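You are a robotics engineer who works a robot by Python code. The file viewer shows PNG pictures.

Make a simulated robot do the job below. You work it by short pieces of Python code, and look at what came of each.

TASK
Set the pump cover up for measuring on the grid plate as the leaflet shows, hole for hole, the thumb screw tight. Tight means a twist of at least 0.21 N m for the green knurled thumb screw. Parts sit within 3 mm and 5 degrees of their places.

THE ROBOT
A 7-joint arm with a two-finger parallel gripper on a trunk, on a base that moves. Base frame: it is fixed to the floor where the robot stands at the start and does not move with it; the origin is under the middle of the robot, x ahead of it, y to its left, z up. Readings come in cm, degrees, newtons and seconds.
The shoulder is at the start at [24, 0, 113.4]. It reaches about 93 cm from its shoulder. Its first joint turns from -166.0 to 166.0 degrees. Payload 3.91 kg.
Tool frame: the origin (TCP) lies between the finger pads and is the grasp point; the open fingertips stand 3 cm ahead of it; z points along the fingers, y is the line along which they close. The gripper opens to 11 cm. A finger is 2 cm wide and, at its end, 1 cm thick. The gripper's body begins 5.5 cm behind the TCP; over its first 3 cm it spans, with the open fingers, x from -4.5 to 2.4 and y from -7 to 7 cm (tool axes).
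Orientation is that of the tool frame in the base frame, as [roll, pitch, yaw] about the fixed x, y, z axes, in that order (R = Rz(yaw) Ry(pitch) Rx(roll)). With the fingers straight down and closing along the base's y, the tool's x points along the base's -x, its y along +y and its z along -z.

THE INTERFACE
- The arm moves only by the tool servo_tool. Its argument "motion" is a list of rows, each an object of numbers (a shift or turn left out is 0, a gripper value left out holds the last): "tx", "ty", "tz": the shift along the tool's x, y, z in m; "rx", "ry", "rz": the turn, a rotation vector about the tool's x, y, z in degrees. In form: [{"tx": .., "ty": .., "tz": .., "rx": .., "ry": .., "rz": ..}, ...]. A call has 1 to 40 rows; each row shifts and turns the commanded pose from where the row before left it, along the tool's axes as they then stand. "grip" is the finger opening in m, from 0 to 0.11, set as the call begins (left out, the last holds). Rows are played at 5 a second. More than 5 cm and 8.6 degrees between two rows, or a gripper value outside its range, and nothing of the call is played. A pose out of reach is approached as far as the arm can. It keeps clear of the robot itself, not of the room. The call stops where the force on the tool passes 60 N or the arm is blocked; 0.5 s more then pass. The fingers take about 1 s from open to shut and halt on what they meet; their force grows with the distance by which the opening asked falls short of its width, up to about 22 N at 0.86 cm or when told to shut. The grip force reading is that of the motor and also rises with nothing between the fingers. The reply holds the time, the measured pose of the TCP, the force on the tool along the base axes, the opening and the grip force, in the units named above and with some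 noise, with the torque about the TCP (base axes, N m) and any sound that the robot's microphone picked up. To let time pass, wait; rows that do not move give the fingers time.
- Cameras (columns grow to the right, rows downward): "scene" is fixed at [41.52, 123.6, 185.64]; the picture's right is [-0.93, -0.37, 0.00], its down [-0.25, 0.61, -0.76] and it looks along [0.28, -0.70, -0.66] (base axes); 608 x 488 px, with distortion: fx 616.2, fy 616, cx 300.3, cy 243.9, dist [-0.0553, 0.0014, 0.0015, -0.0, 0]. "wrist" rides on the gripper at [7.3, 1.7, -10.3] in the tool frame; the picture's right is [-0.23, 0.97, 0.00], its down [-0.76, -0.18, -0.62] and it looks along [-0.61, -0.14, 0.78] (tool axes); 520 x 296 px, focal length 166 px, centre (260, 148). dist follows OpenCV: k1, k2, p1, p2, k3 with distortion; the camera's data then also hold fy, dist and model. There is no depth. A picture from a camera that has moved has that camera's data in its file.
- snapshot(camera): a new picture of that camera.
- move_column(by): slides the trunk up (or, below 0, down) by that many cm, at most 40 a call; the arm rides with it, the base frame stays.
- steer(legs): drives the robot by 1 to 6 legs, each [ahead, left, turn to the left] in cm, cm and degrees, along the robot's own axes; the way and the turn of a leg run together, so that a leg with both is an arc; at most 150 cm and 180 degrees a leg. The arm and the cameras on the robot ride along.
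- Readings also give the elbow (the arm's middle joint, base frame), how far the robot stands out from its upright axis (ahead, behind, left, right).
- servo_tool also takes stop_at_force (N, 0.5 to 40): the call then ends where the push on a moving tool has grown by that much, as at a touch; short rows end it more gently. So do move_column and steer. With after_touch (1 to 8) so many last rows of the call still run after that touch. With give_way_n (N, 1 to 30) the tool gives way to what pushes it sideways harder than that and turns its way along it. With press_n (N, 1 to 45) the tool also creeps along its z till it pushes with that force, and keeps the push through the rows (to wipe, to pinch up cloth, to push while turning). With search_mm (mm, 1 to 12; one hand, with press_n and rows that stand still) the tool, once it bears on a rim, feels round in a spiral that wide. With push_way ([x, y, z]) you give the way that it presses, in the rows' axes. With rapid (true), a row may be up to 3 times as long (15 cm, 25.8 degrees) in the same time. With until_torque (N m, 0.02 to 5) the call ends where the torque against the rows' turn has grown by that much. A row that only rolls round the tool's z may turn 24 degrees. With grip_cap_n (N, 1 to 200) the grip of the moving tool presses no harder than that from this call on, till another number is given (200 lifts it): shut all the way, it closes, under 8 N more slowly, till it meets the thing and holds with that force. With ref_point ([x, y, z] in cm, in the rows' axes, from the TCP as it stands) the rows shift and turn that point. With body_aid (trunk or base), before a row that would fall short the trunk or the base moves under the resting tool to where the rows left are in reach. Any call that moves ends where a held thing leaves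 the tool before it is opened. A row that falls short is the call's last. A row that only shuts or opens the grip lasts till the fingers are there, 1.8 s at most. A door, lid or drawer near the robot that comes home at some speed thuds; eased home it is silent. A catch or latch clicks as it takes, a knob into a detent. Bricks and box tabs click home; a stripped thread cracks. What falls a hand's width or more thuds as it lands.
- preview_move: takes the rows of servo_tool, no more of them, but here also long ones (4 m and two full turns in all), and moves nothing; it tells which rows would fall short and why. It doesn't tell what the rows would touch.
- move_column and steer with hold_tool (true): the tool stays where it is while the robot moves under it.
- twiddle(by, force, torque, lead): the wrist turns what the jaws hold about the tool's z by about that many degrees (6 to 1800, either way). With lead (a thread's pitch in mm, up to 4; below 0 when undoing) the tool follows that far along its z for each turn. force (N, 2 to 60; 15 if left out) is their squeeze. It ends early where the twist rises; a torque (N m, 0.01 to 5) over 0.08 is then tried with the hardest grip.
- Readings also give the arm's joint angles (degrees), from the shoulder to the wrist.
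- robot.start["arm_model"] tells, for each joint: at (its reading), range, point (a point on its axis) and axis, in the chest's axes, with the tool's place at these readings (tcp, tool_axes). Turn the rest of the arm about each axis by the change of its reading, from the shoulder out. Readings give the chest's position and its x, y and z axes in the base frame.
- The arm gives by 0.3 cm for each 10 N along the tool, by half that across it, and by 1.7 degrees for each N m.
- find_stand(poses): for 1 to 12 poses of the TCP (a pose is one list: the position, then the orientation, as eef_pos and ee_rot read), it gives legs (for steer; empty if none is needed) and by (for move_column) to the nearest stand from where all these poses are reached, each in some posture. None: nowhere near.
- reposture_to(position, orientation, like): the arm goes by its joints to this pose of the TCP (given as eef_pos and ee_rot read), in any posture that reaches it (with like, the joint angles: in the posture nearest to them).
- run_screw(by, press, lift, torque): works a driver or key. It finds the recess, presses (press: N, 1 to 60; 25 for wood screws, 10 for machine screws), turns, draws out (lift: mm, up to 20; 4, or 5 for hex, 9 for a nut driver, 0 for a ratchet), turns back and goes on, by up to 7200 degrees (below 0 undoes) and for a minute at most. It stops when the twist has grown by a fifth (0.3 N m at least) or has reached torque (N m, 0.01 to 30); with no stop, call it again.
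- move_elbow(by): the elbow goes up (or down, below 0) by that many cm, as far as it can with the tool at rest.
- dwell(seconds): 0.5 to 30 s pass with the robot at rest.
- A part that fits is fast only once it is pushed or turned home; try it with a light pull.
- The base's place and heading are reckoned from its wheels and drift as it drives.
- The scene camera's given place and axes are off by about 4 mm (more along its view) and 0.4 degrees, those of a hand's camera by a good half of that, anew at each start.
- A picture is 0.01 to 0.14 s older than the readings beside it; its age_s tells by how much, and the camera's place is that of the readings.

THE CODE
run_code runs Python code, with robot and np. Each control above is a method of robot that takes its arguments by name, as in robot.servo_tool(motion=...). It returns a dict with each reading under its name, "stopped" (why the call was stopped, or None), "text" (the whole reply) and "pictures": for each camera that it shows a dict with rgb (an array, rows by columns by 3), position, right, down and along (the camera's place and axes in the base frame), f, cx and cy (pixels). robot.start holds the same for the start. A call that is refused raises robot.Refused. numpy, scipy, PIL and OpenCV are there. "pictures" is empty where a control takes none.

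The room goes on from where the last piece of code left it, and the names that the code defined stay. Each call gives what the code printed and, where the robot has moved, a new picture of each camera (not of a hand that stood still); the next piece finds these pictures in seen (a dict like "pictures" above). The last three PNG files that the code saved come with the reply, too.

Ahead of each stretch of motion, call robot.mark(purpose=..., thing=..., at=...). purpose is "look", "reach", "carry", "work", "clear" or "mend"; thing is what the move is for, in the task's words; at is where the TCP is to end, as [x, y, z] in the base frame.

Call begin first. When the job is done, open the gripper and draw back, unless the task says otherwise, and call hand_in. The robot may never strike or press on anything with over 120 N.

Request:
begin()

```text
The code runs in /workdir/runs/start0.
clock: 0.0
eef_pos: [33.13, 40.61, 118.12]
ee_rot: [-179.9, 0.0, -179.9]
wrist_force: [0.8, -0.2, 0.4]
wrist_torque: [-0.01, 0.0, -0.02]
grip_width: 11.03
grip_force: 0.0
joint angles: [-18.0, 112.3, -67.0, 106.6, 118.8, -103.8, 132.7]
elbow: [54.16, 13.22, 128.34]
trunk travel left (down, up): [-64.9, 3.3]
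robot x, y, heading: [0.08, -0.3, -0.0]
stands out: [61.6, 34.0, 47.7, 34.0]
chest position: [13.92, -0.01, 113.41]
chest axes: [[1.0, 0.0, 0.0], [0.0, 1.0, 0.0], [0.0, 0.0, 1.0]]
at 0 s; pictures: scene, wrist
```

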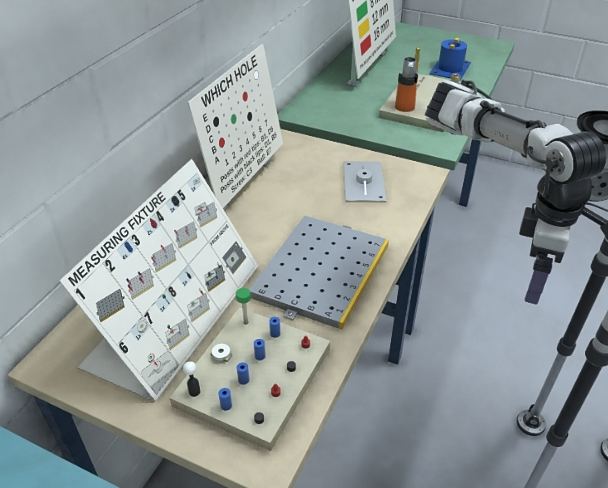

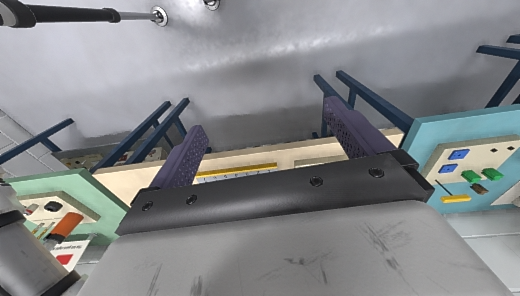

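```python
from PIL import Image
import cv2
print(robot.start.keys())
print(robot.start['arm_model'])
s=robot.snapshot(camera='scene')
p=s['pictures']['scene']
print({k:v for k,v in p.items() if k!='rgb'})
def avg(cam,n=8):
    ps=[robot.snapshot(camera=cam)['pictures'][cam] for i in range(n)]
    q=dict(ps[0]); q['rgb']=np.mean([x['rgb'].astype(float) for x in ps],0)
    return q
S0=avg('scene',16)
def crop(p,box,k,name):
    im=np.clip(p['rgb'] if isinstance(p,dict) else p,0,255).astype(np.float32)
    x0,y0,x1,y1=box
    c=cv2.resize(im[y0:y1,x0:x1],None,fx=k,fy=k,interpolation=cv2.INTER_CUBIC)
    Image.fromarray(np.clip(c,0,255).astype(np.uint8)).save(name)
crop(S0,(50,150,270,410),5,'a.png')
crop(S0,(180,35,300,215),6,'b.png')
crop(S0,(160,200,400,460),5,'c.png')
```

```text
dict_keys(['stopped', 'text', 'clock', 'eef_pos', 'ee_rot', 'wrist_force', 'wrist_torque', 'grip_width', 'grip_force', 'joint angles', 'elbow', 'trunk travel left (down, up)', 'robot x, y, heading', 'stands out', 'chest position', 'chest axes', 'pictures', 'arm_model'])
{'at': [-17.97, 112.35, -66.96, 106.6, 118.8, -103.79, 132.74], 'range': [[-164.0, 164.0], [-66.0, 124.0], [-147.0, 147.0], [2.0, 147.0], [-164.0, 164.0], [-115.0, 115.0], [-172.0, 172.0]], 'point': [[10.0, 0.0, 10.0], [10.0, 0.0, 0.0], [19.5, 3.08, 4.11], [40.17, 13.2, 14.96], [35.12, 23.22, 19.36], [18.99, 40.68, 25.19], [18.99, 40.68, 18.19]], 'axis': [[0.0, 0.0, -1.0], [0.3085, -0.9512, 0.0], [0.8798, 0.2853, 0.3802], [-0.2121, -0.4802, 0.8511], [-0.6591, 0.7134, 0.2382], [0.7345, 0.6786, -0.0002], [0.0, -0.0003, -1.0]], 'slides': [False, False, False, False, False, False, False], 'tcp': [18.99, 40.67, 4.69], 'tool_axes': [[-1.0, 0.0, 0.0], [0.0, 1.0, -0.0003], [0.0, -0.0003, -1.0]]}
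{'position': array([ 41.52, 123.6 , 185.64]), 'right': array([-0.9274, -0.3741,  0.    ]), 'down': array([-0.2452,  0.6079, -0.7552]), 'along': array([ 0.2825, -0.7003, -0.6555]), 'f': 616.2, 'cx': 300.3, 'cy': 243.9, 'fy': 616.0, 'dist': array([-0.0553,  0.0014,  0.0015, -0.    ,  0.    ]), 'model': 'radial', 'age_s': 0.055}
at 0 s; pictures: a.png, b.png, c.png
```

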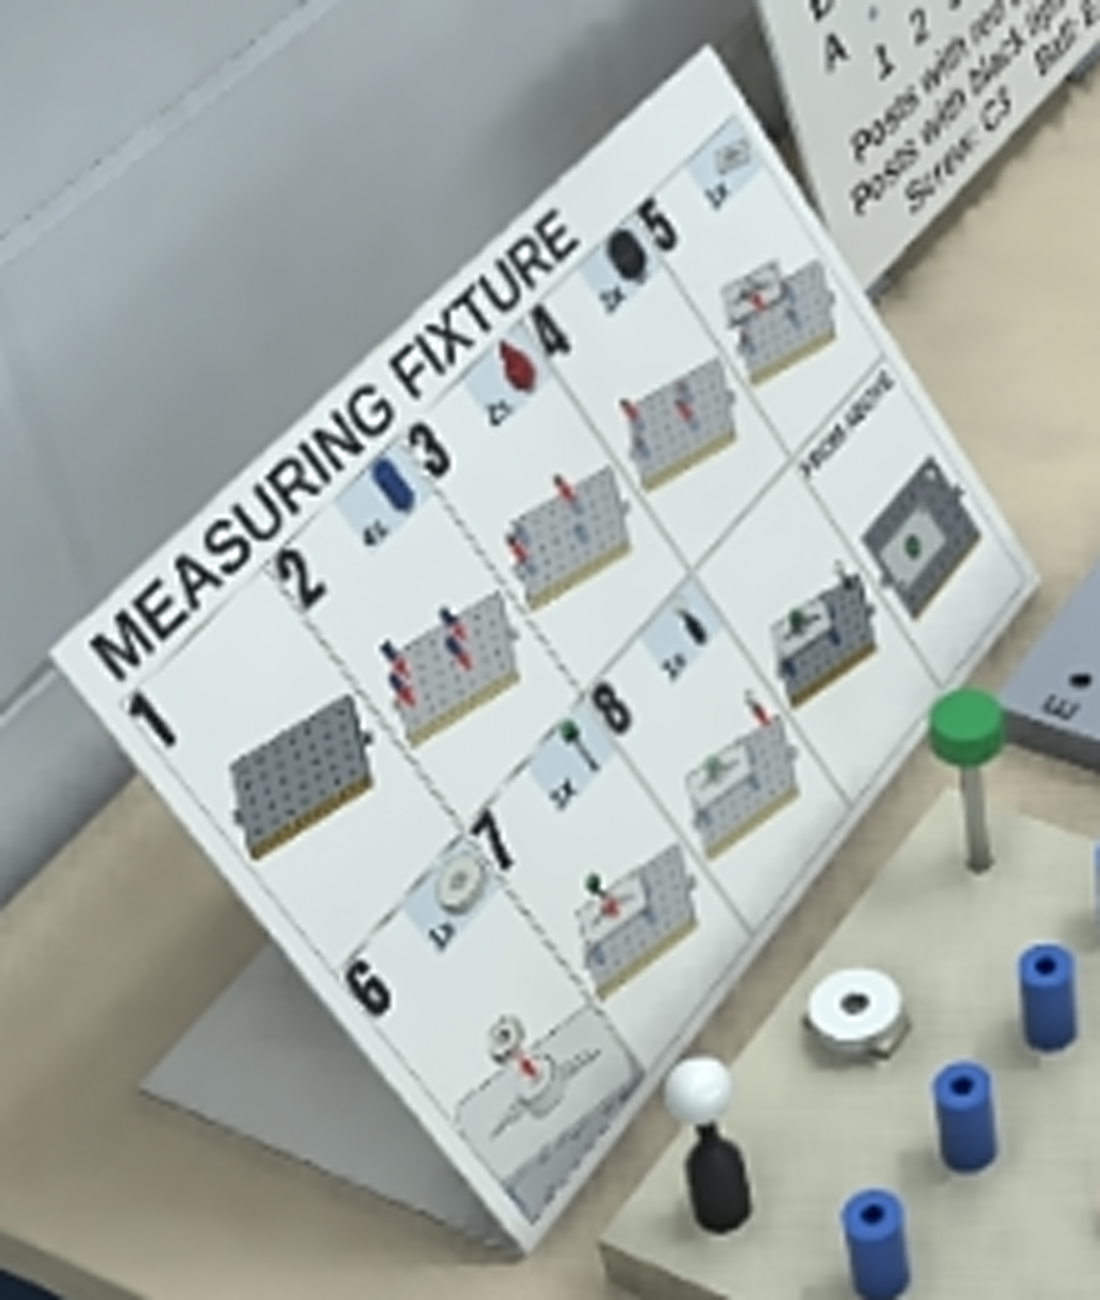

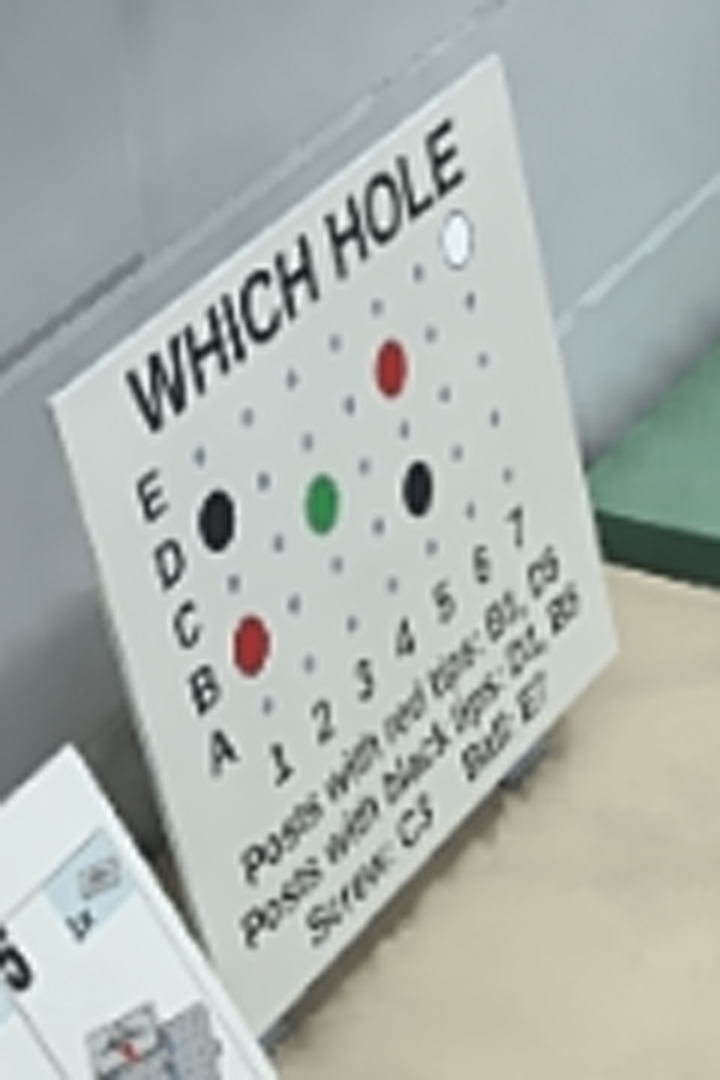

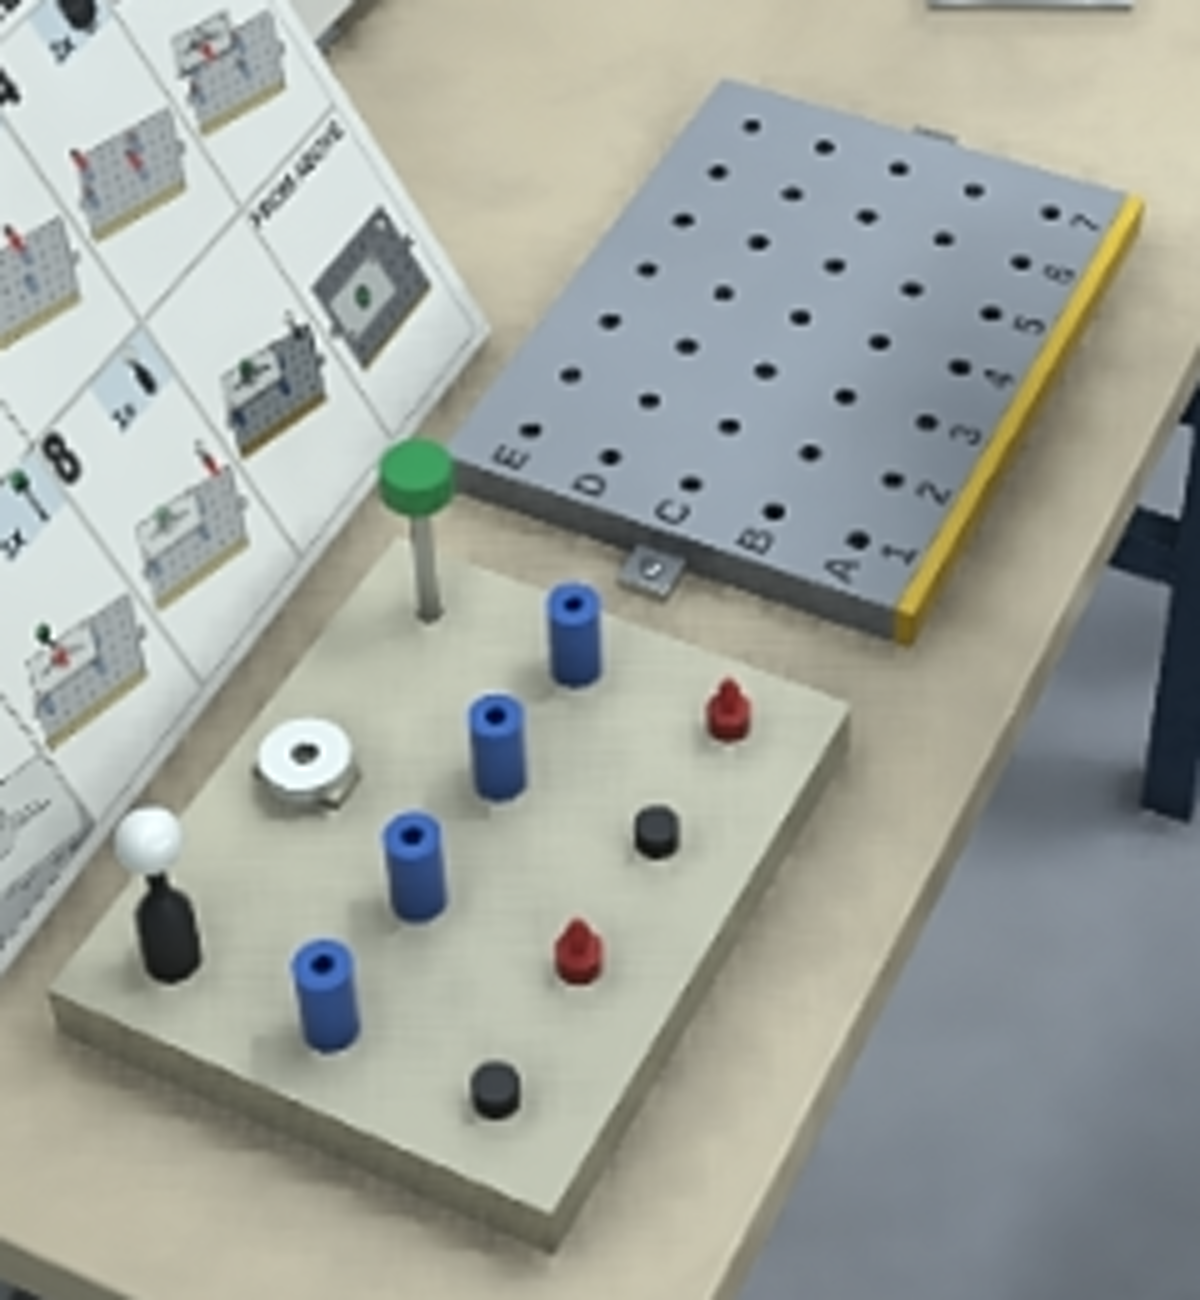

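```python
def rect(p,src,W,H,name):
    M=cv2.getPerspectiveTransform(np.float32(src),np.float32([[0,0],[W,0],[W,H],[0,H]]))
    c=cv2.warpPerspective(p['rgb'].astype(np.float32),M,(W,H),flags=cv2.INTER_LANCZOS4)
    Image.fromarray(np.clip(c,0,255).astype(np.uint8)).save(name)
f=lambda x,y:(50+(x+.5)/5-.5,150+(y+.5)/5-.5)
rect(S0,[f(52,652),f(708,45),f(1040,580),f(528,1255)],1600,1100,'a.png')
crop(S0,(330,150,400,215),14,'b.png')
W0=avg('wrist',8)
crop(W0,(0,0,520,296),3,'c.png')
print({k:v for k,v in W0.items() if k!='rgb'})
```

```text
{'position': array([ 25.59,  42.4 , 128.46]), 'right': array([ 0.2269,  0.9739, -0.    ]), 'down': array([ 0.7618, -0.1775,  0.6231]), 'along': array([ 0.6068, -0.1413, -0.7822]), 'f': 165.9, 'cx': 260.0, 'cy': 148.0, 'age_s': 0.045}
at 0 s; pictures: a.png, b.png, c.png
```

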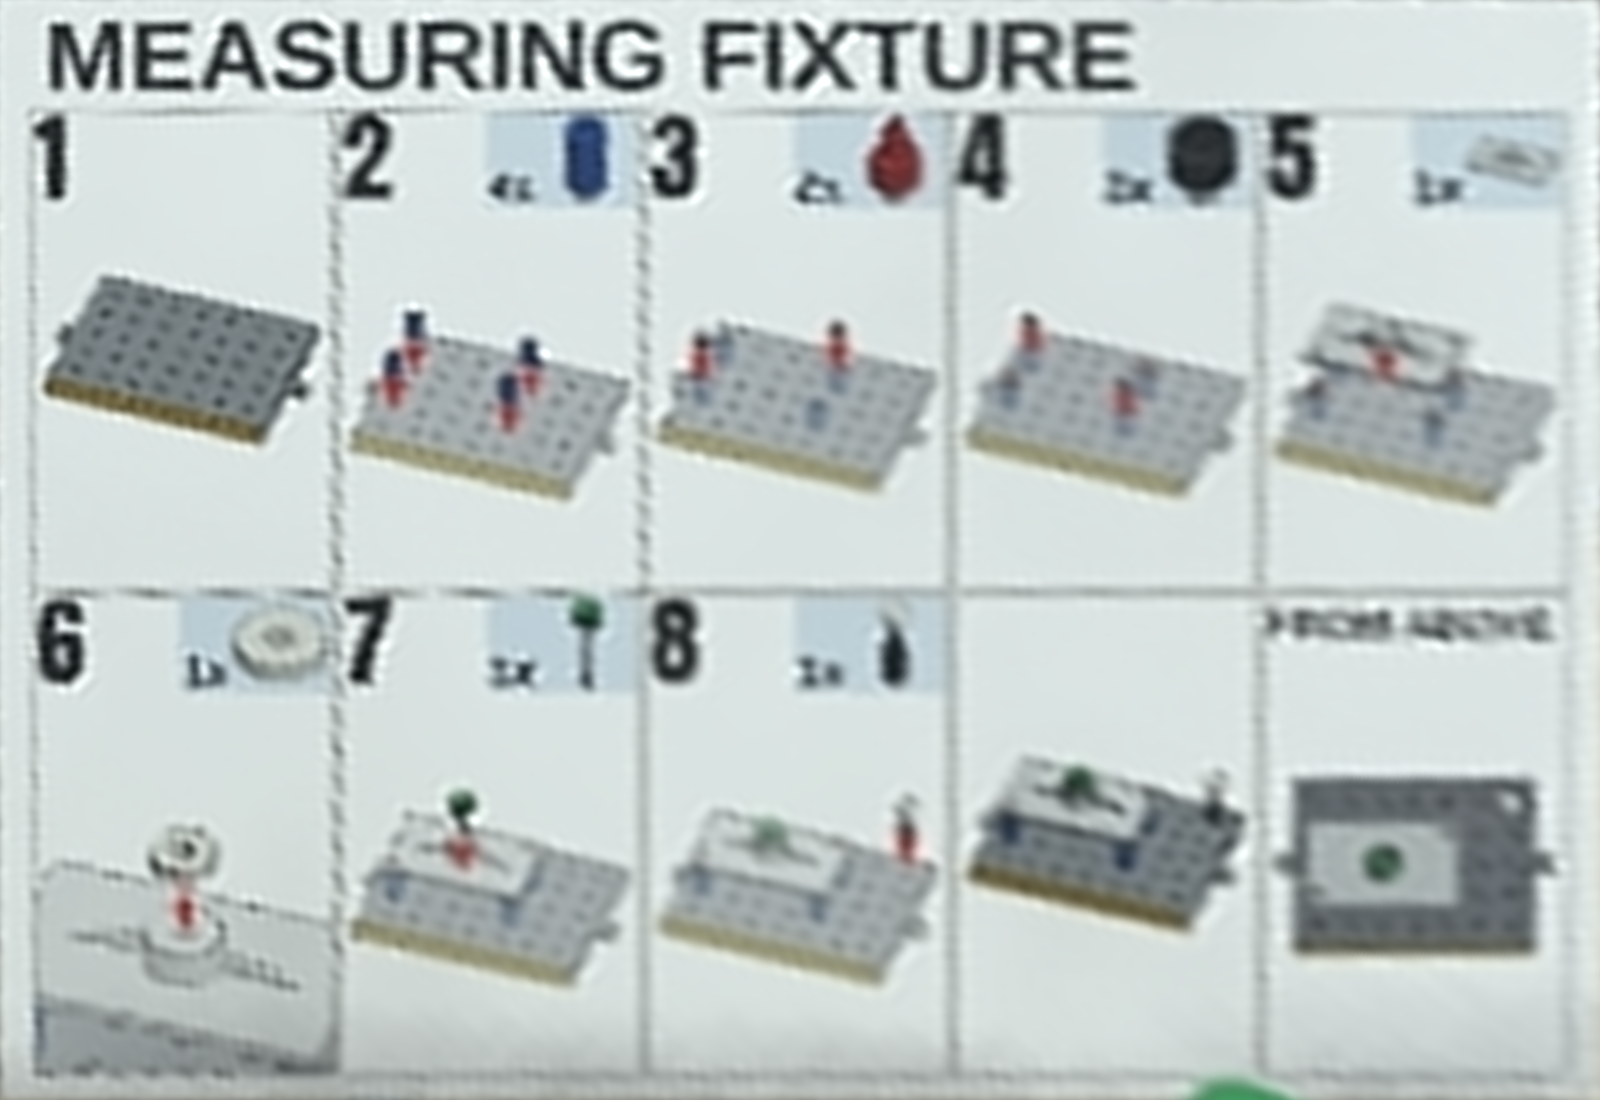

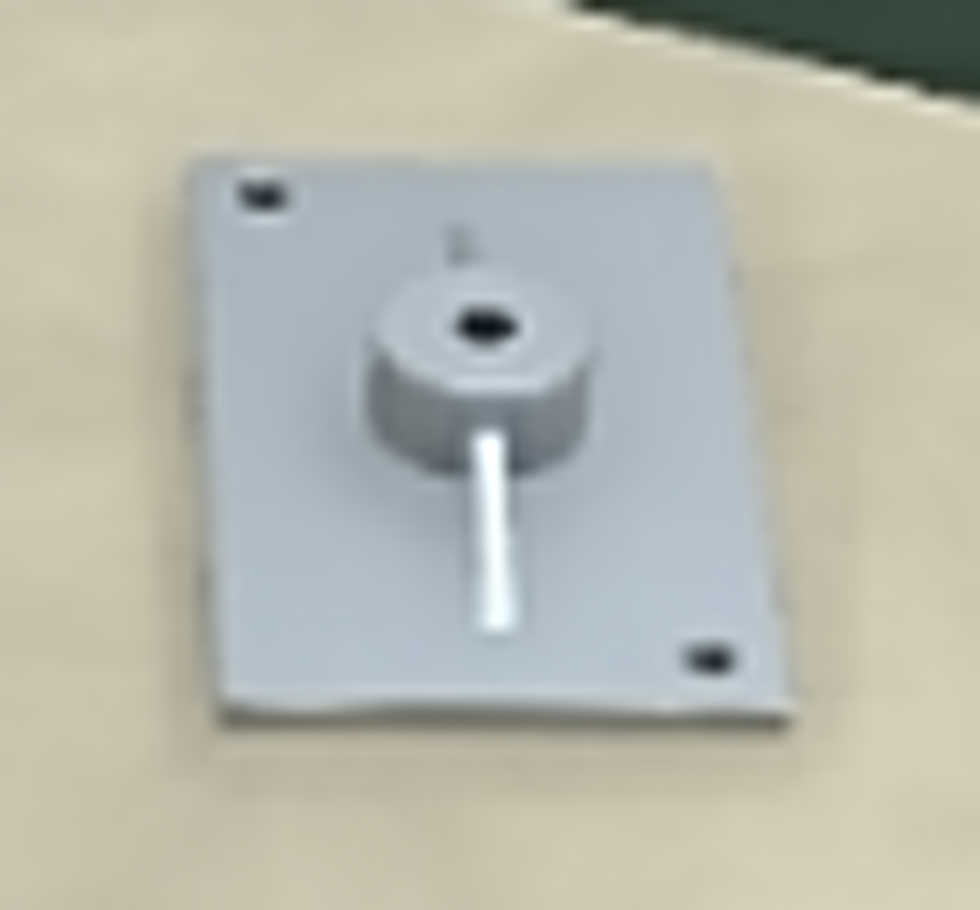

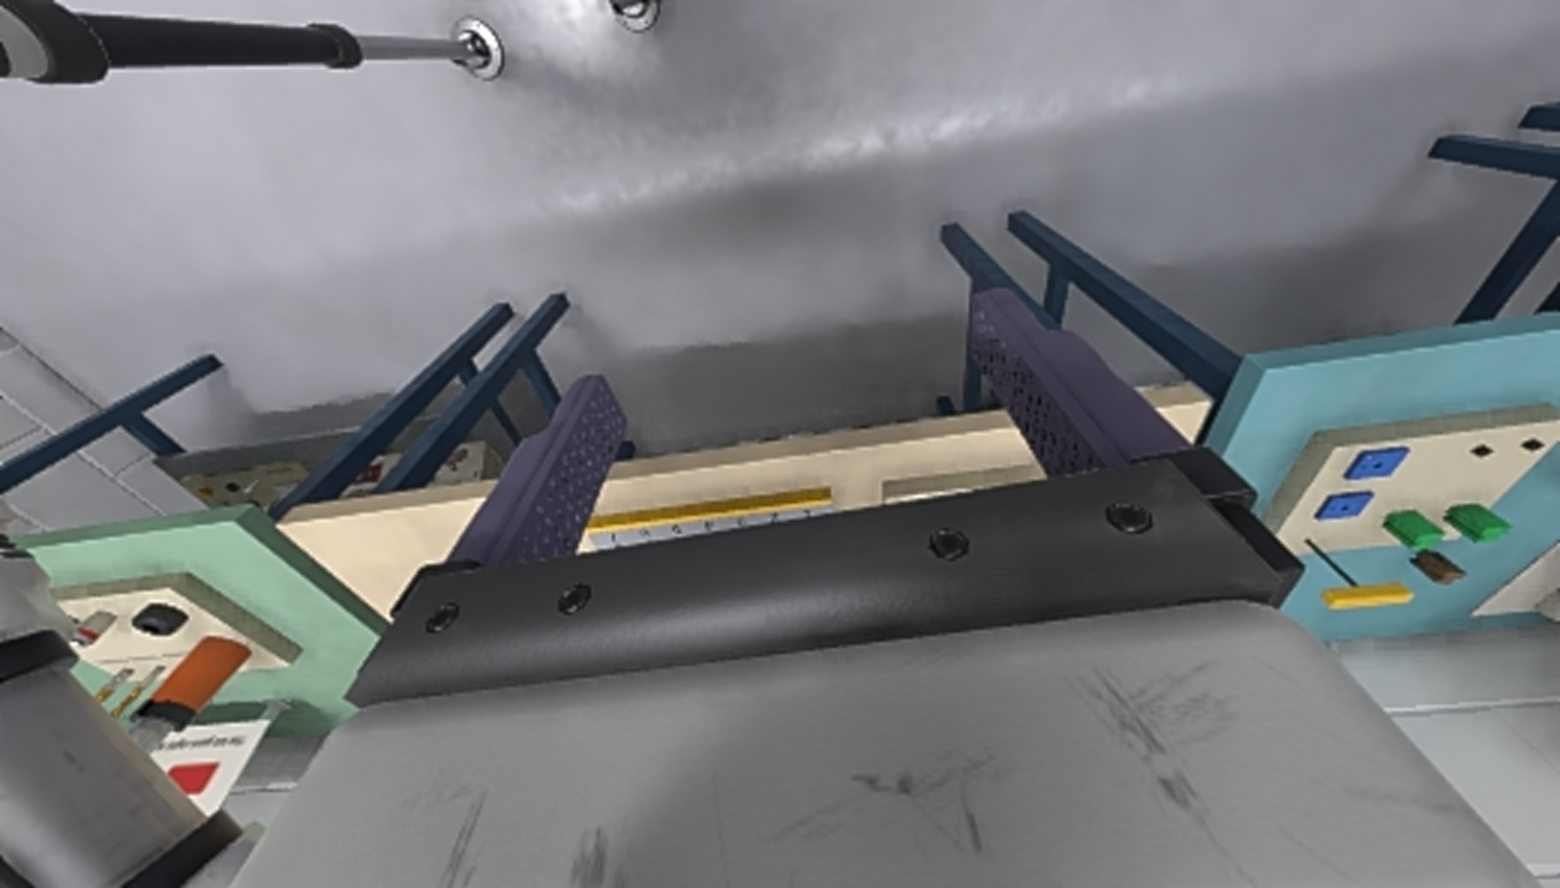

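```python
from scipy.spatial.transform import Rotation as Rot
from scipy.optimize import least_squares
np.set_printoptions(precision=3,suppress=True,linewidth=160)
def axes(p):
    A=np.array([p['right'],p['down'],p['along']],float)
    u,s,v=np.linalg.svd(A); return u@v
def K(p): return np.array([[p['f'],0,p['cx']],[0,p.get('fy',p['f']),p['cy']],[0,0,1.]])
def D(p): return np.array(p.get('dist',np.zeros(5)),float)
def ray(p,uv):
    uv=np.array(uv,float).reshape(-1,1,2)
    n=cv2.undistortPoints(uv,K(p),D(p)).reshape(-1,2)
    d=np.c_[n,np.ones(len(n))]@axes(p)
    d/=np.linalg.norm(d,axis=1)[:,None]
    return d
def proj(p,X):
    X=np.array(X,float).reshape(-1,3)
    c=(X-p['position'])@axes(p).T
    return cv2.projectPoints(c,np.zeros(3),np.zeros(3),K(p),D(p))[0].reshape(-1,2)
def onz(p,uv,z):
    d=ray(p,uv); t=(z-p['position'][2])/d[:,2]
    return p['position']+d*t[:,None]
def tri(obs):
    A=np.zeros((3,3));b=np.zeros(3)
    for p,uv in obs:
        d=ray(p,uv)[0];M=np.eye(3)-np.outer(d,d);A+=M;b+=M@p['position']
    X=np.linalg.solve(A,b)
    return X,[proj(p,X)[0]-uv for p,uv in obs]
fc=lambda x,y:(160+(x+.5)/5-.5,200+(y+.5)/5-.5)
fw=lambda x,y:((x+.5)/3-.5,(y+.5)/3-.5)
print(tri([(S0,fc(915,613)),(W0,fw(831,499))]))
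print(tri([(S0,fc(851,708)),(W0,fw(884,500))]))
# holes
H=cv2.getPerspectiveTransform(np.float32([[0,0],[6,0],[6,4],[0,4]]),np.float32([fc(858,540),fc(1050,213),fc(752,126),fc(530,430)]))
def darkc(p,uv,r=4,it=3):
    g=p['rgb'].mean(2); u,v=uv
    for _ in range(it):
        x0,y0=int(round(u)),int(round(v)); R=int(np.ceil(r))+1
        ys,xs=np.mgrid[y0-R:y0+R+1,x0-R:x0+R+1]
        w=g[ys,xs]; d=np.hypot(xs-u,ys-v)
        bg=np.median(w[(d>r-1)&(d<r+1)])
        m=np.clip(bg-w-0.15*(bg-w.min()),0,None)*(d<r)
        u,v=(m*xs).sum()/m.sum(),(m*ys).sum()/m.sum()
    return np.array([u,v])
G=np.array([(i,j) for j in range(5) for i in range(7)],float)
HS=np.array([darkc(S0,cv2.perspectiveTransform(g.reshape(1,1,2),H).ravel(),3.6) for g in G])
for z in (85,90,95,100):
    P=onz(S0,HS,z)[:,:2]
    A=np.c_[G,np.ones(35)]; c=np.linalg.lstsq(A,P,rcond=None)[0]
    print(z,c.ravel(),np.linalg.norm(c[0]),np.linalg.norm(c[1]),np.abs(A@c-P).max())
crop(W0,(180,140,360,200),8,'a.png')
```

```text
(array([66.071, 38.901, 87.686]), [array([-0.212, -0.609]), array([ 0.157, -0.363])])
(array([66.895, 44.89 , 88.091]), [array([-0.665, -1.745]), array([ 0.432, -1.029])])
85 [-0.23  -4.1    4.092 -0.209 70.438 33.571] 4.10605467473493 4.0972741363680365 0.02977520467700856
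90 [-0.218 -3.896  3.889 -0.198 69.002 38.044] 3.902057522770753 3.8937132194181183 0.028295911916810468
95 [-0.207 -3.692  3.685 -0.188 67.565 42.516] 3.6980603708065813 3.6901523024682006 0.026816619156633692
100 [-0.196 -3.489  3.482 -0.178 66.128 46.989] 3.494063218842403 3.486591385518282 0.025337326396417836
at 0 s; pictures: a.png
```

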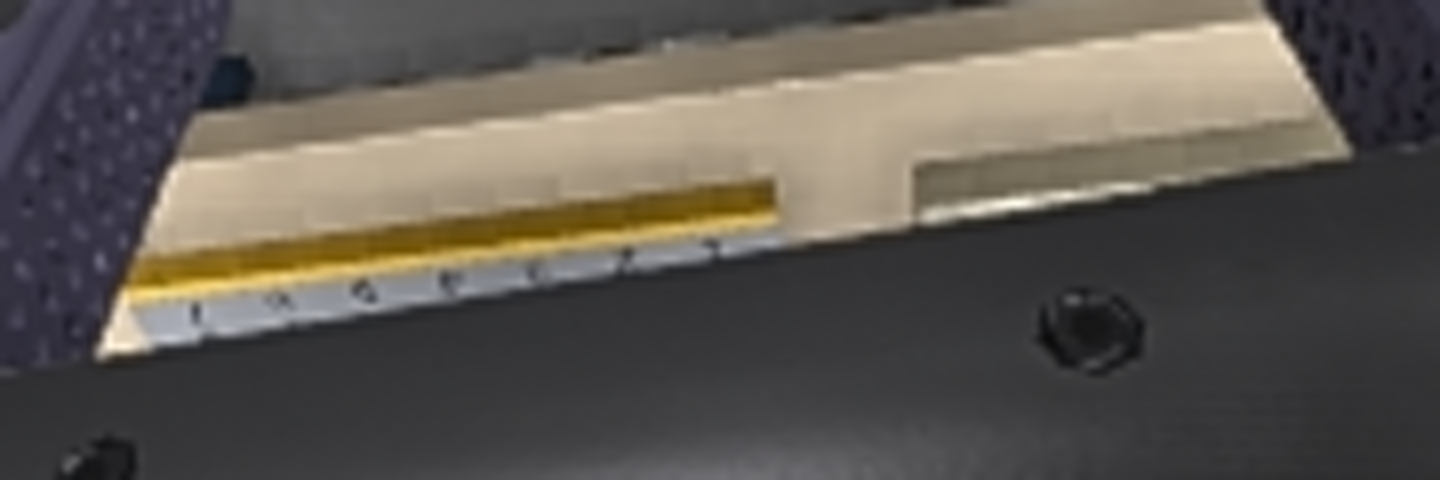

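```python
crop(S0,(175,280,265,410),10,'a.png')
crop(S0,(230,305,330,435),10,'b.png')
def vert(p,uvb,uvt,zb):
    B=onz(p,uvb,zb)[0]
    r=least_squares(lambda h:proj(p,B+[0,0,h[0]])[0]-uvt,[1.])
    return B,r.x[0],r.fun
print('plate corner',vert(S0,fc(897,610),fc(897,641),87.5))
print('tray corner',vert(S0,fc(553,1213),fc(553,1252),87.5))
print('tray corner',vert(S0,fc(851,708),fc(849,743),87.5))
for n,uv in dict(l1=f(528,1255),l2=f(1040,580)).items(): print(n,onz(S0,uv,85.5))
fb=lambda x,y:(180+(x+.5)/6-.5,35+(y+.5)/6-.5)
print('card',onz(S0,fb(620,655),86),onz(S0,fb(262,1040),86))
fcv=lambda x,y:(330+(x+.5)/14-.5,150+(y+.5)/14-.5)
print(onz(S0,[fcv(190,158),fcv(712,168),fcv(795,708),fcv(220,700),fcv(263,196),fcv(709,659)],86))
```

```text
plate corner (array([66.784, 39.011, 87.5  ]), np.float64(-1.9718059961731134), array([-0.383, -0.024]))
tray corner (array([68.654, 70.65 , 87.5  ]), np.float64(-2.612036454928126), array([ 0.478, -0.029]))
tray corner (array([66.763, 44.801, 87.5  ]), np.float64(-2.2422426677824094), array([0.057, 0.003]))
l1 [[93.381 69.758 85.5  ]]
l2 [[91.164 27.733 85.5  ]]
card [[106.771 -24.017  86.   ]] [[108.83   11.284  86.   ]]
[[ 86.729 -21.96   86.   ]
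 [ 76.498 -25.716  86.   ]
 [ 69.724  -8.207  86.   ]
 [ 80.06   -4.291  86.   ]
 [ 84.858 -21.175  86.   ]
 [ 71.705  -9.106  86.   ]]
at 0 s; pictures: a.png, b.png
```

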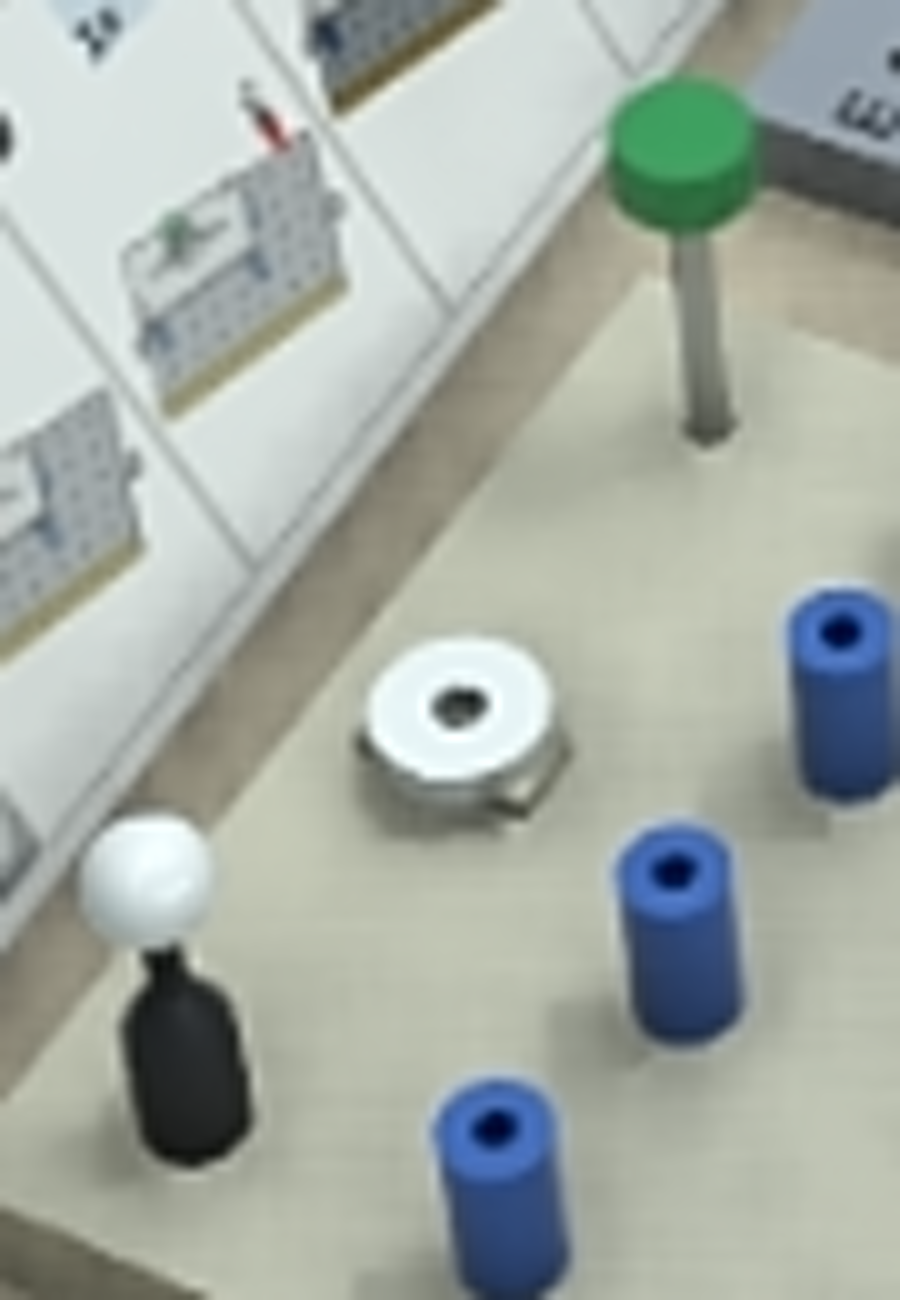

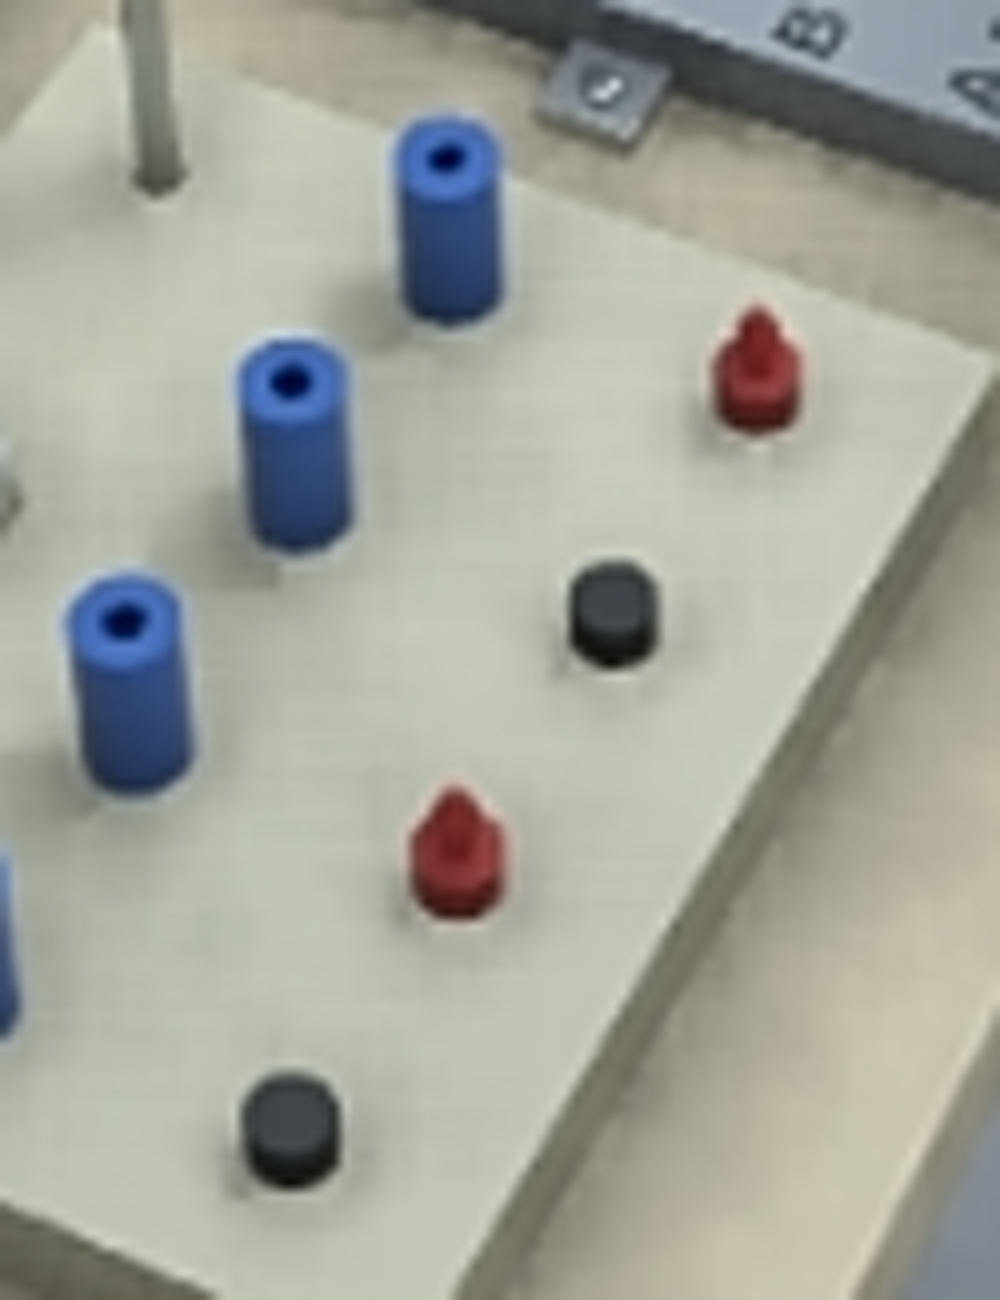

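```python
fa=lambda x,y:(175+(x+.5)/10-.5,280+(y+.5)/10-.5)
f2=lambda x,y:(230+(x+.5)/10-.5,305+(y+.5)/10-.5)
ZT=87.9
def wid(X,px): 
    return px/616*((X-S0['position'])@S0['along'])
for n,b,t,w in [('p1',f2(451,283),f2(447,157),10.5),('p2',f2(299,508),f2(291,381),11),('p3',f2(137,748),f2(123,621),11.4),('p4',fc(329,1026),fc(323,963),12),
  ('r1',f2(757,400),f2(757,310),9),('k1',f2(613,632),f2(613,596),9),('r2',f2(457,880),f2(455,792),9.6),('k2',f2(292,1149),f2(291,1113),9.8),
  ('screw',fa(709,428),fa(682,135),14.5),('washer',fa(462,760),fa(459,707),18.8),('ball',fa(193,1115),fa(146,880),13.3)]:
    B,h,r=vert(S0,b,t,ZT); print(n,B,round(h,2),r,round(wid(B+[0,0,h],w),2))
print('tray',onz(S0,[fc(553,1213),fc(851,708),fc(400,537),fc(50,992)],ZT))
# leaflet top corners
b1,b2=onz(S0,[f(528,1255),f(1040,580)],85.7)
u=(b2-b1)/np.linalg.norm(b2-b1); n=np.array([-u[1],u[0],0])
r=least_squares(lambda q:np.r_[proj(S0,b1+n*q[0]+[0,0,q[1]])[0]-f(52,652),proj(S0,b2+n*q[0]+[0,0,q[1]])[0]-f(708,45)],[10,20]); print(b1,b2,n,r.x,r.fun)
poses=[[78,48,92,180,0,177],[79,66,92,180,0,177],[88,66,92,180,0,177],[72,67,90,180,0,177],[74,35,92,180,0,177],[78,-15,89,180,0,200],[84,11,92,180,0,177],[88,66,102,180,0,177]]
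print(robot.find_stand(poses=poses))
```

```text
p1 [78.043 47.296 87.9  ] 3.89 [-0.128  0.005] 2.14
p2 [78.488 53.853 87.9  ] 3.92 [-0.084  0.006] 2.16
p3 [78.926 60.375 87.9  ] 3.95 [ 0.106 -0.011] 2.15
p4 [79.475 66.866 87.9  ] 3.93 [-0.562  0.079] 2.18
r1 [71.001 47.822 87.9  ] 2.79 [0.074 0.001] 1.81
k1 [71.463 54.343 87.9  ] 1.13 [-0.059  0.001] 1.76
r2 [71.957 60.853 87.9  ] 2.77 [-0.204  0.009] 1.79
k2 [72.382 67.39  87.9  ] 1.15 [-0.189  0.015] 1.77
screw [84.932 46.949 87.9  ] 8.81 [ 0.128 -0.011] 2.92
washer [85.663 56.819 87.9  ] 1.64 [-0.411  0.056] 3.73
ball [86.455 66.383 87.9  ] 7.21 [ 0.136 -0.026] 2.42
tray [[68.543 70.866 87.9  ]
 [66.66  45.122 87.9  ]
 [88.037 43.429 87.9  ]
 [89.925 69.509 87.9  ]]
[93.278 69.865 85.7  ] [91.065 27.925 85.7  ] [ 0.999 -0.053  0.   ] [15.04  26.083] [-0.26   0.255  0.241 -0.207]
{'stopped': None, 'text': 'legs: [[22.5, 30.0, 0.0]]\nby: 0.0', 'legs': [[22.5, 30.0, 0.0]], 'by': 0.0, 'pictures': {}}
at 0 s; pictures: scene, wrist
```

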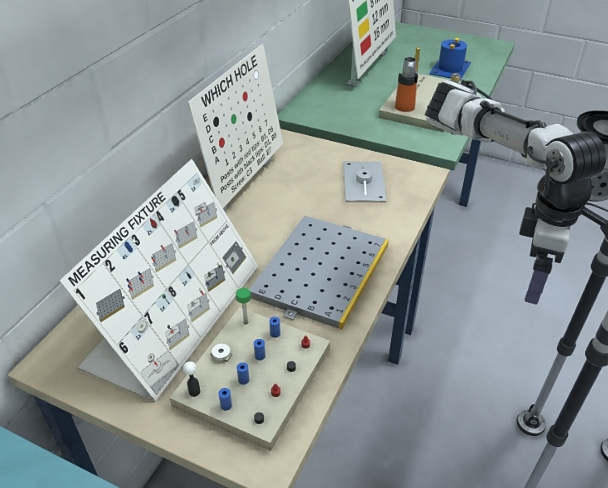

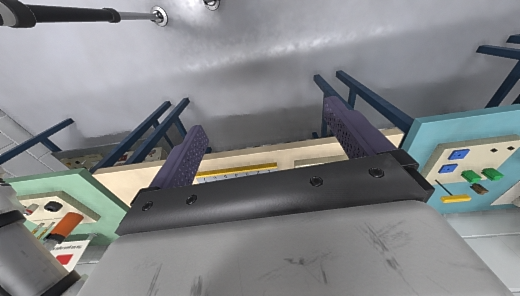

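```python
print(onz(S0,[(531,422),(607,448)],0), onz(W0,[(160,17),(211,3)],0))
print('legs',onz(S0,[(394,362),(411,333),(463,205)],0), onz(W0,[(318,77),(340,73),(186,100),(167,104)],0))
print('edge',onz(S0,[(447,170),(295,480)],85.5))
print(proj(S0,[[54.16,13.22,128.34],[24,0,113.4],[0,0,0],[34,0,0],[34,34,0],[0,34,0],[14,0,113],[20,20,30]]))
crop(S0,(400,60,608,488),3,'a.png')
AM=robot.start['arm_model']
def fk(q):
    R=np.eye(3);t=np.zeros(3);pts=[]
    for i in range(7):
        a=np.array(AM['axis'][i]);a/=np.linalg.norm(a);p=np.array(AM['point'][i])
        pts.append(R@p+t)
        Ri=Rot.from_rotvec(a*np.radians(q[i]-AM['at'][i])).as_matrix()
        t=R@(p-Ri@p)+t;R=R@Ri
    return R@np.array(AM['tcp'])+t,R@np.array(AM['tool_axes']).T,np.array(pts)
P=np.array(AM['point']);print(np.linalg.norm(P[3]-P[1]),np.linalg.norm(P[5]-P[3]))
```

```text
[[ 11.761 -17.176   0.   ]
 [-13.726 -16.139   0.   ]] [[ 12.335 -16.905   0.   ]
 [ 13.389  15.883   0.   ]]
legs [[  63.313  -24.929    0.   ]
 [  60.923  -41.33     0.   ]
 [  57.462 -132.515    0.   ]] [[ 69.697  76.096   0.   ]
 [ 70.489  91.732   0.   ]
 [ 63.655 -27.592   0.   ]
 [ 63.226 -44.405   0.   ]]
edge [[ 57.548 -29.528  85.5  ]
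 [ 62.244  74.675  85.5  ]]
[[453.078 104.919]
 [594.631 167.436]
 [561.48  476.004]
 [458.026 442.281]
 [435.258 535.904]
 [550.934 577.964]
 [643.605 179.484]
 [512.327 460.126]]
36.1700221177704 36.17175279137023
at 0 s; pictures: a.png
```

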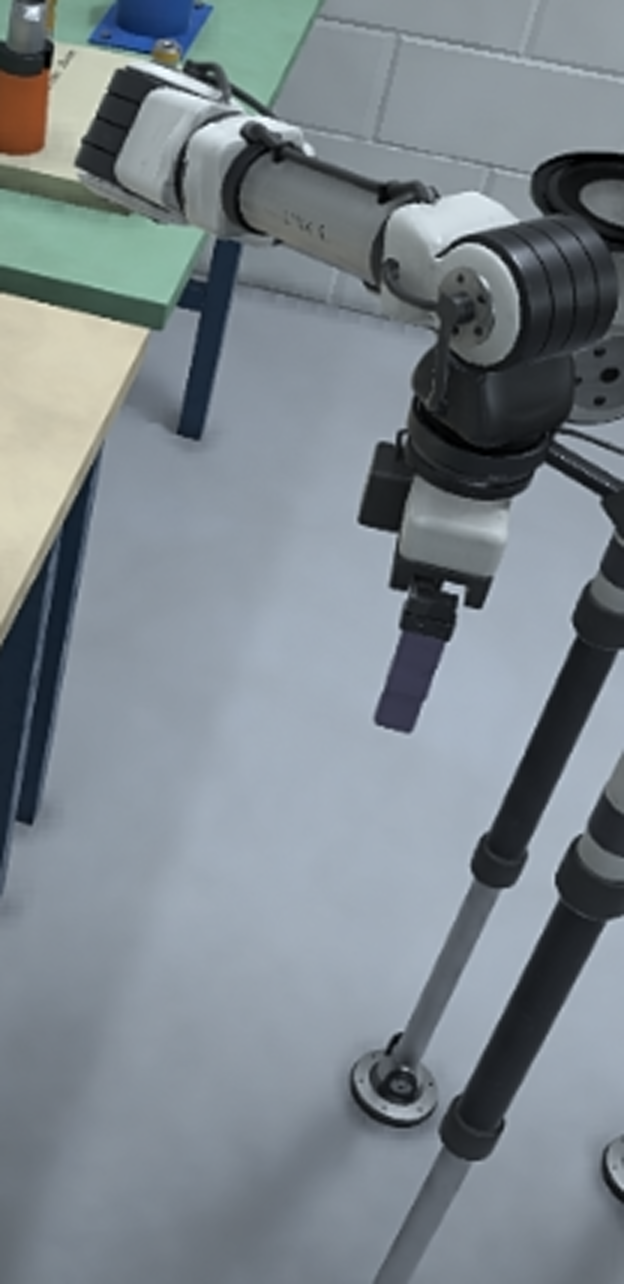

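```python
RNG=np.array(AM['range'])
def Rdown(yaw): return Rot.from_euler('xyz',[180,0,yaw],degrees=True).as_matrix()
def ik(pos,R,chest,q0):
    def r(q):
        t,Rq,_=fk(q)
        return np.r_[t+chest-pos,30*Rot.from_matrix(Rq@R.T).as_rotvec(),0.002*(q-q0)]
    s=least_squares(r,np.clip(q0,RNG[:,0]+.1,RNG[:,1]-.1),bounds=(RNG[:,0],RNG[:,1]))
    return s.x,np.linalg.norm(s.fun[:6])
keys=[('p1',[78,47.3,92],176.5),('B1',[73.7,35.6,92],176.5),('B5',[72.8,19.6,100],176.5),('C3',[77.3,27.4,99],176.5),('cov',[78.3,-15.1,90],200.5),('E7',[84.3,11,92],176.5),('ball',[86.5,66.4,100],176.5),('k2',[72.4,67.4,91],176.5)]
for b in [(12,27),(16,27)]:
    ch=np.array([13.92+b[0],b[1],113.41]);q=np.array(AM['at'])
    print(b)
    for n,p_,y in keys:
        q,e=ik(np.array(p_),Rdown(y),ch,q); print(n,q.round(0),round(e,2),(fk(q)[2][3]+ch).round(0))
s=robot.snapshot(camera='wrist'); print(s['text'])
```

```text
(12, 27)
p1 [ 29.  94. -94. 111.  92. -85.  85.] 0.0 [ 69.  12. 116.]
B1 [ 50.  95. -94. 126.  92. -84.  80.] 0.0 [ 62.   2. 116.]
B5 [ 76.  97. -81. 127. 101. -92.  56.] 0.0 [ 48.  -7. 118.]
C3 [ 60.  97. -85. 121.  99. -91.  64.] 0.0 [ 57.  -2. 118.]
cov [ 85.  90. -95.  80.  91. -86. -25.] 0.0 [ 43.  -9. 113.]
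E7 [ 69.  92. -93. 102.  92. -86.  36.] 0.0 [ 52.  -5. 115.]
ball [ -5.  98. -91.  65.  97. -93.  74.] 0.0 [ 71.  34. 118.]
k2 [ -1.  92. -95.  93.  92. -85.  98.] 0.0 [ 72.  31. 115.]
(16, 27)
p1 [ 31.  94. -94. 118.  92. -84.  90.] 0.0 [ 73.  12. 116.]
B1 [ 52.  95. -94. 134.  91. -83.  85.] 0.0 [ 65.   1. 117.]
B5 [ 81.  96. -80. 134. 102. -93.  58.] 0.0 [ 49.  -8. 118.]
C3 [ 64.  97. -83. 128. 100. -91.  68.] 0.0 [ 59.  -4. 118.]
cov [ 91.  90. -95.  87.  91. -85. -25.] 0.0 [ 43.  -9. 113.]
E7 [ 75.  92. -93. 110.  91. -86.  39.] 0.0 [ 53.  -7. 115.]
ball [ -2.  98. -90.  75.  98. -92.  81.] 0.0 [ 75.  32. 119.]
k2 [ -2.  93. -95. 100.  92. -84. 105.] 0.0 [ 76.  32. 115.]
taken
at 0 s; pictures: none, as the robot has not moved
```

```python
print(s.keys())
robot.mark(purpose='reach',thing='first blue post',at=[46,67.6,118])
r=robot.steer(legs=[[13,27,0]]); print(r['text']); LAST=r
```

```text
dict_keys(['stopped', 'text', 'taken', 'pictures'])
clock: 3.0
eef_pos: [45.7, 68.0, 118.17]
ee_rot: [-179.9, 0.0, -179.8]
wrist_force: [0.1, 0.3, 0.4]
wrist_torque: [-0.03, 0.0, -0.01]
grip_width: 11.03
grip_force: 0.0
joint angles: [-18.0, 112.3, -67.0, 106.6, 118.8, -103.8, 132.7]
elbow: [66.98, 40.82, 128.39]
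trunk travel left (down, up): [-64.9, 3.3]
robot x, y, heading: [13.1, 27.62, 0.1]
stands out: [61.6, 34.0, 47.7, 34.0]
chest position: [26.74, 27.42, 113.35]
chest axes: [[1.0, 0.0019, -0.0003], [-0.0019, 1.0, -0.0002], [0.0003, 0.0002, 1.0]]
at 3 s; pictures: scene, wrist
```

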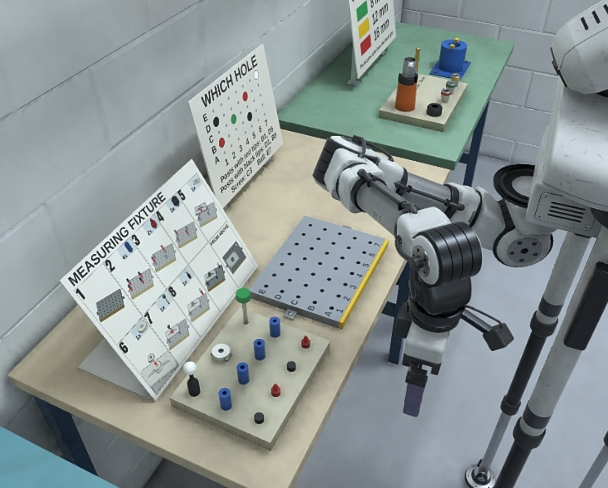

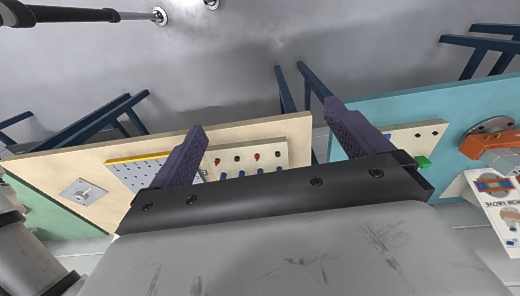

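```python
ps=[robot.snapshot(camera='wrist')['pictures']['wrist'] for i in range(6)]
for p in ps: print(p['position'],p['along'],p['right'])
def avg(cam,n=8):
    ps=[robot.snapshot(camera=cam)['pictures'][cam] for i in range(n)]
    q=dict(ps[0]); q['rgb']=np.mean([x['rgb'].astype(float) for x in ps],0)
    for k in ('position','right','down','along'): q[k]=np.mean([x[k] for x in ps],0)
    return q
W1=avg('wrist',12)
Rr=lambda r:Rot.from_euler('xyz',r['ee_rot'],degrees=True).as_matrix()
for r_,w in ((robot.start,robot.start['pictures']['wrist']),(robot.start,W0),(LAST,W1),(LAST,LAST['pictures']['wrist'])):
    print(Rr(r_).T@(w['position']-r_['eef_pos']),(axes(w)@Rr(r_)).ravel())
def rows_for(p0,R0,pts):
    rows=[];p=np.array(p0,float);R=R0
    for pn,Rn in pts:
        d=R.T@(np.array(pn)-p)/100; w=Rot.from_matrix(R.T@Rn).as_rotvec(degrees=True)
        rows.append(dict(tx=d[0],ty=d[1],tz=d[2],rx=w[0],ry=w[1],rz=w[2]));p=np.array(pn);R=Rn
    return [{k:float(v) for k,v in r.items()} for r in rows]
def path(p0,R0,vias,R1,step=3.0,rstep=6,blend=3.0):
    P=[np.array(p0,float)]+[np.array(v,float) for v in vias]
    Q=[P[0]]
    for i in range(1,len(P)-1):
        a,b,c=P[i-1],P[i],P[i+1];la,lc=np.linalg.norm(b-a),np.linalg.norm(c-b)
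        s_=b+(a-b)/la*min(blend,la/2);e=b+(c-b)/lc*min(blend,lc/2)
        Q+=[(1-t)**2*s_+2*t*(1-t)*b+t*t*e for t in np.linspace(0,1,9)]
    Q.append(P[-1]);Q=np.array(Q)
    L=np.r_[0,np.cumsum(np.linalg.norm(np.diff(Q,axis=0),axis=1)+1e-9)]
    w=Rot.from_matrix(R0.T@R1).as_rotvec()
    n=int(max(1,np.ceil(1.3*L[-1]/step),np.ceil(1.3*np.degrees(np.linalg.norm(w))/rstep)))
    out=[]
    for t in np.arange(1,n+1)/n:
        u=0.5*t+0.5*(t*t*(3-2*t))
        out.append((np.array([np.interp(u*L[-1],L,Q[:,k]) for k in range(3)]),R0@Rot.from_rotvec(w*u).as_matrix()))
    return out
YAW=176.5
rows=rows_for(LAST['eef_pos'],Rr(LAST),path(LAST['eef_pos'],Rr(LAST),[[77,49,106]],Rdown(YAW)))
print(len(rows),robot.preview_move(motion=rows)['text'])
```

```text
[ 38.28  69.73 128.4 ] [ 0.607 -0.14  -0.782] [0.225 0.974 0.001]
[ 38.28  69.73 128.4 ] [ 0.607 -0.14  -0.782] [0.225 0.974 0.001]
[ 38.28  69.73 128.4 ] [ 0.607 -0.14  -0.782] [0.225 0.974 0.001]
[ 38.28  69.73 128.4 ] [ 0.607 -0.14  -0.782] [0.225 0.974 0.001]
[ 38.28  69.73 128.4 ] [ 0.607 -0.14  -0.782] [0.225 0.974 0.001]
[ 38.28  69.73 128.4 ] [ 0.607 -0.14  -0.782] [0.225 0.974 0.001]
Traceback (most recent call last):
  File "code9", line 11, in <module>
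    for r_,w in ((robot.start,robot.start['pictures']['wrist']),(robot.start,W0),(LAST,W1),(LAST,LAST['pictures']['wrist'])):
                                                                                                 ~~~~~~~~~~~~~~~~^^^^^^^^^
KeyError: 'wrist'
at 3 s; pictures: none, as the robot has not moved
```

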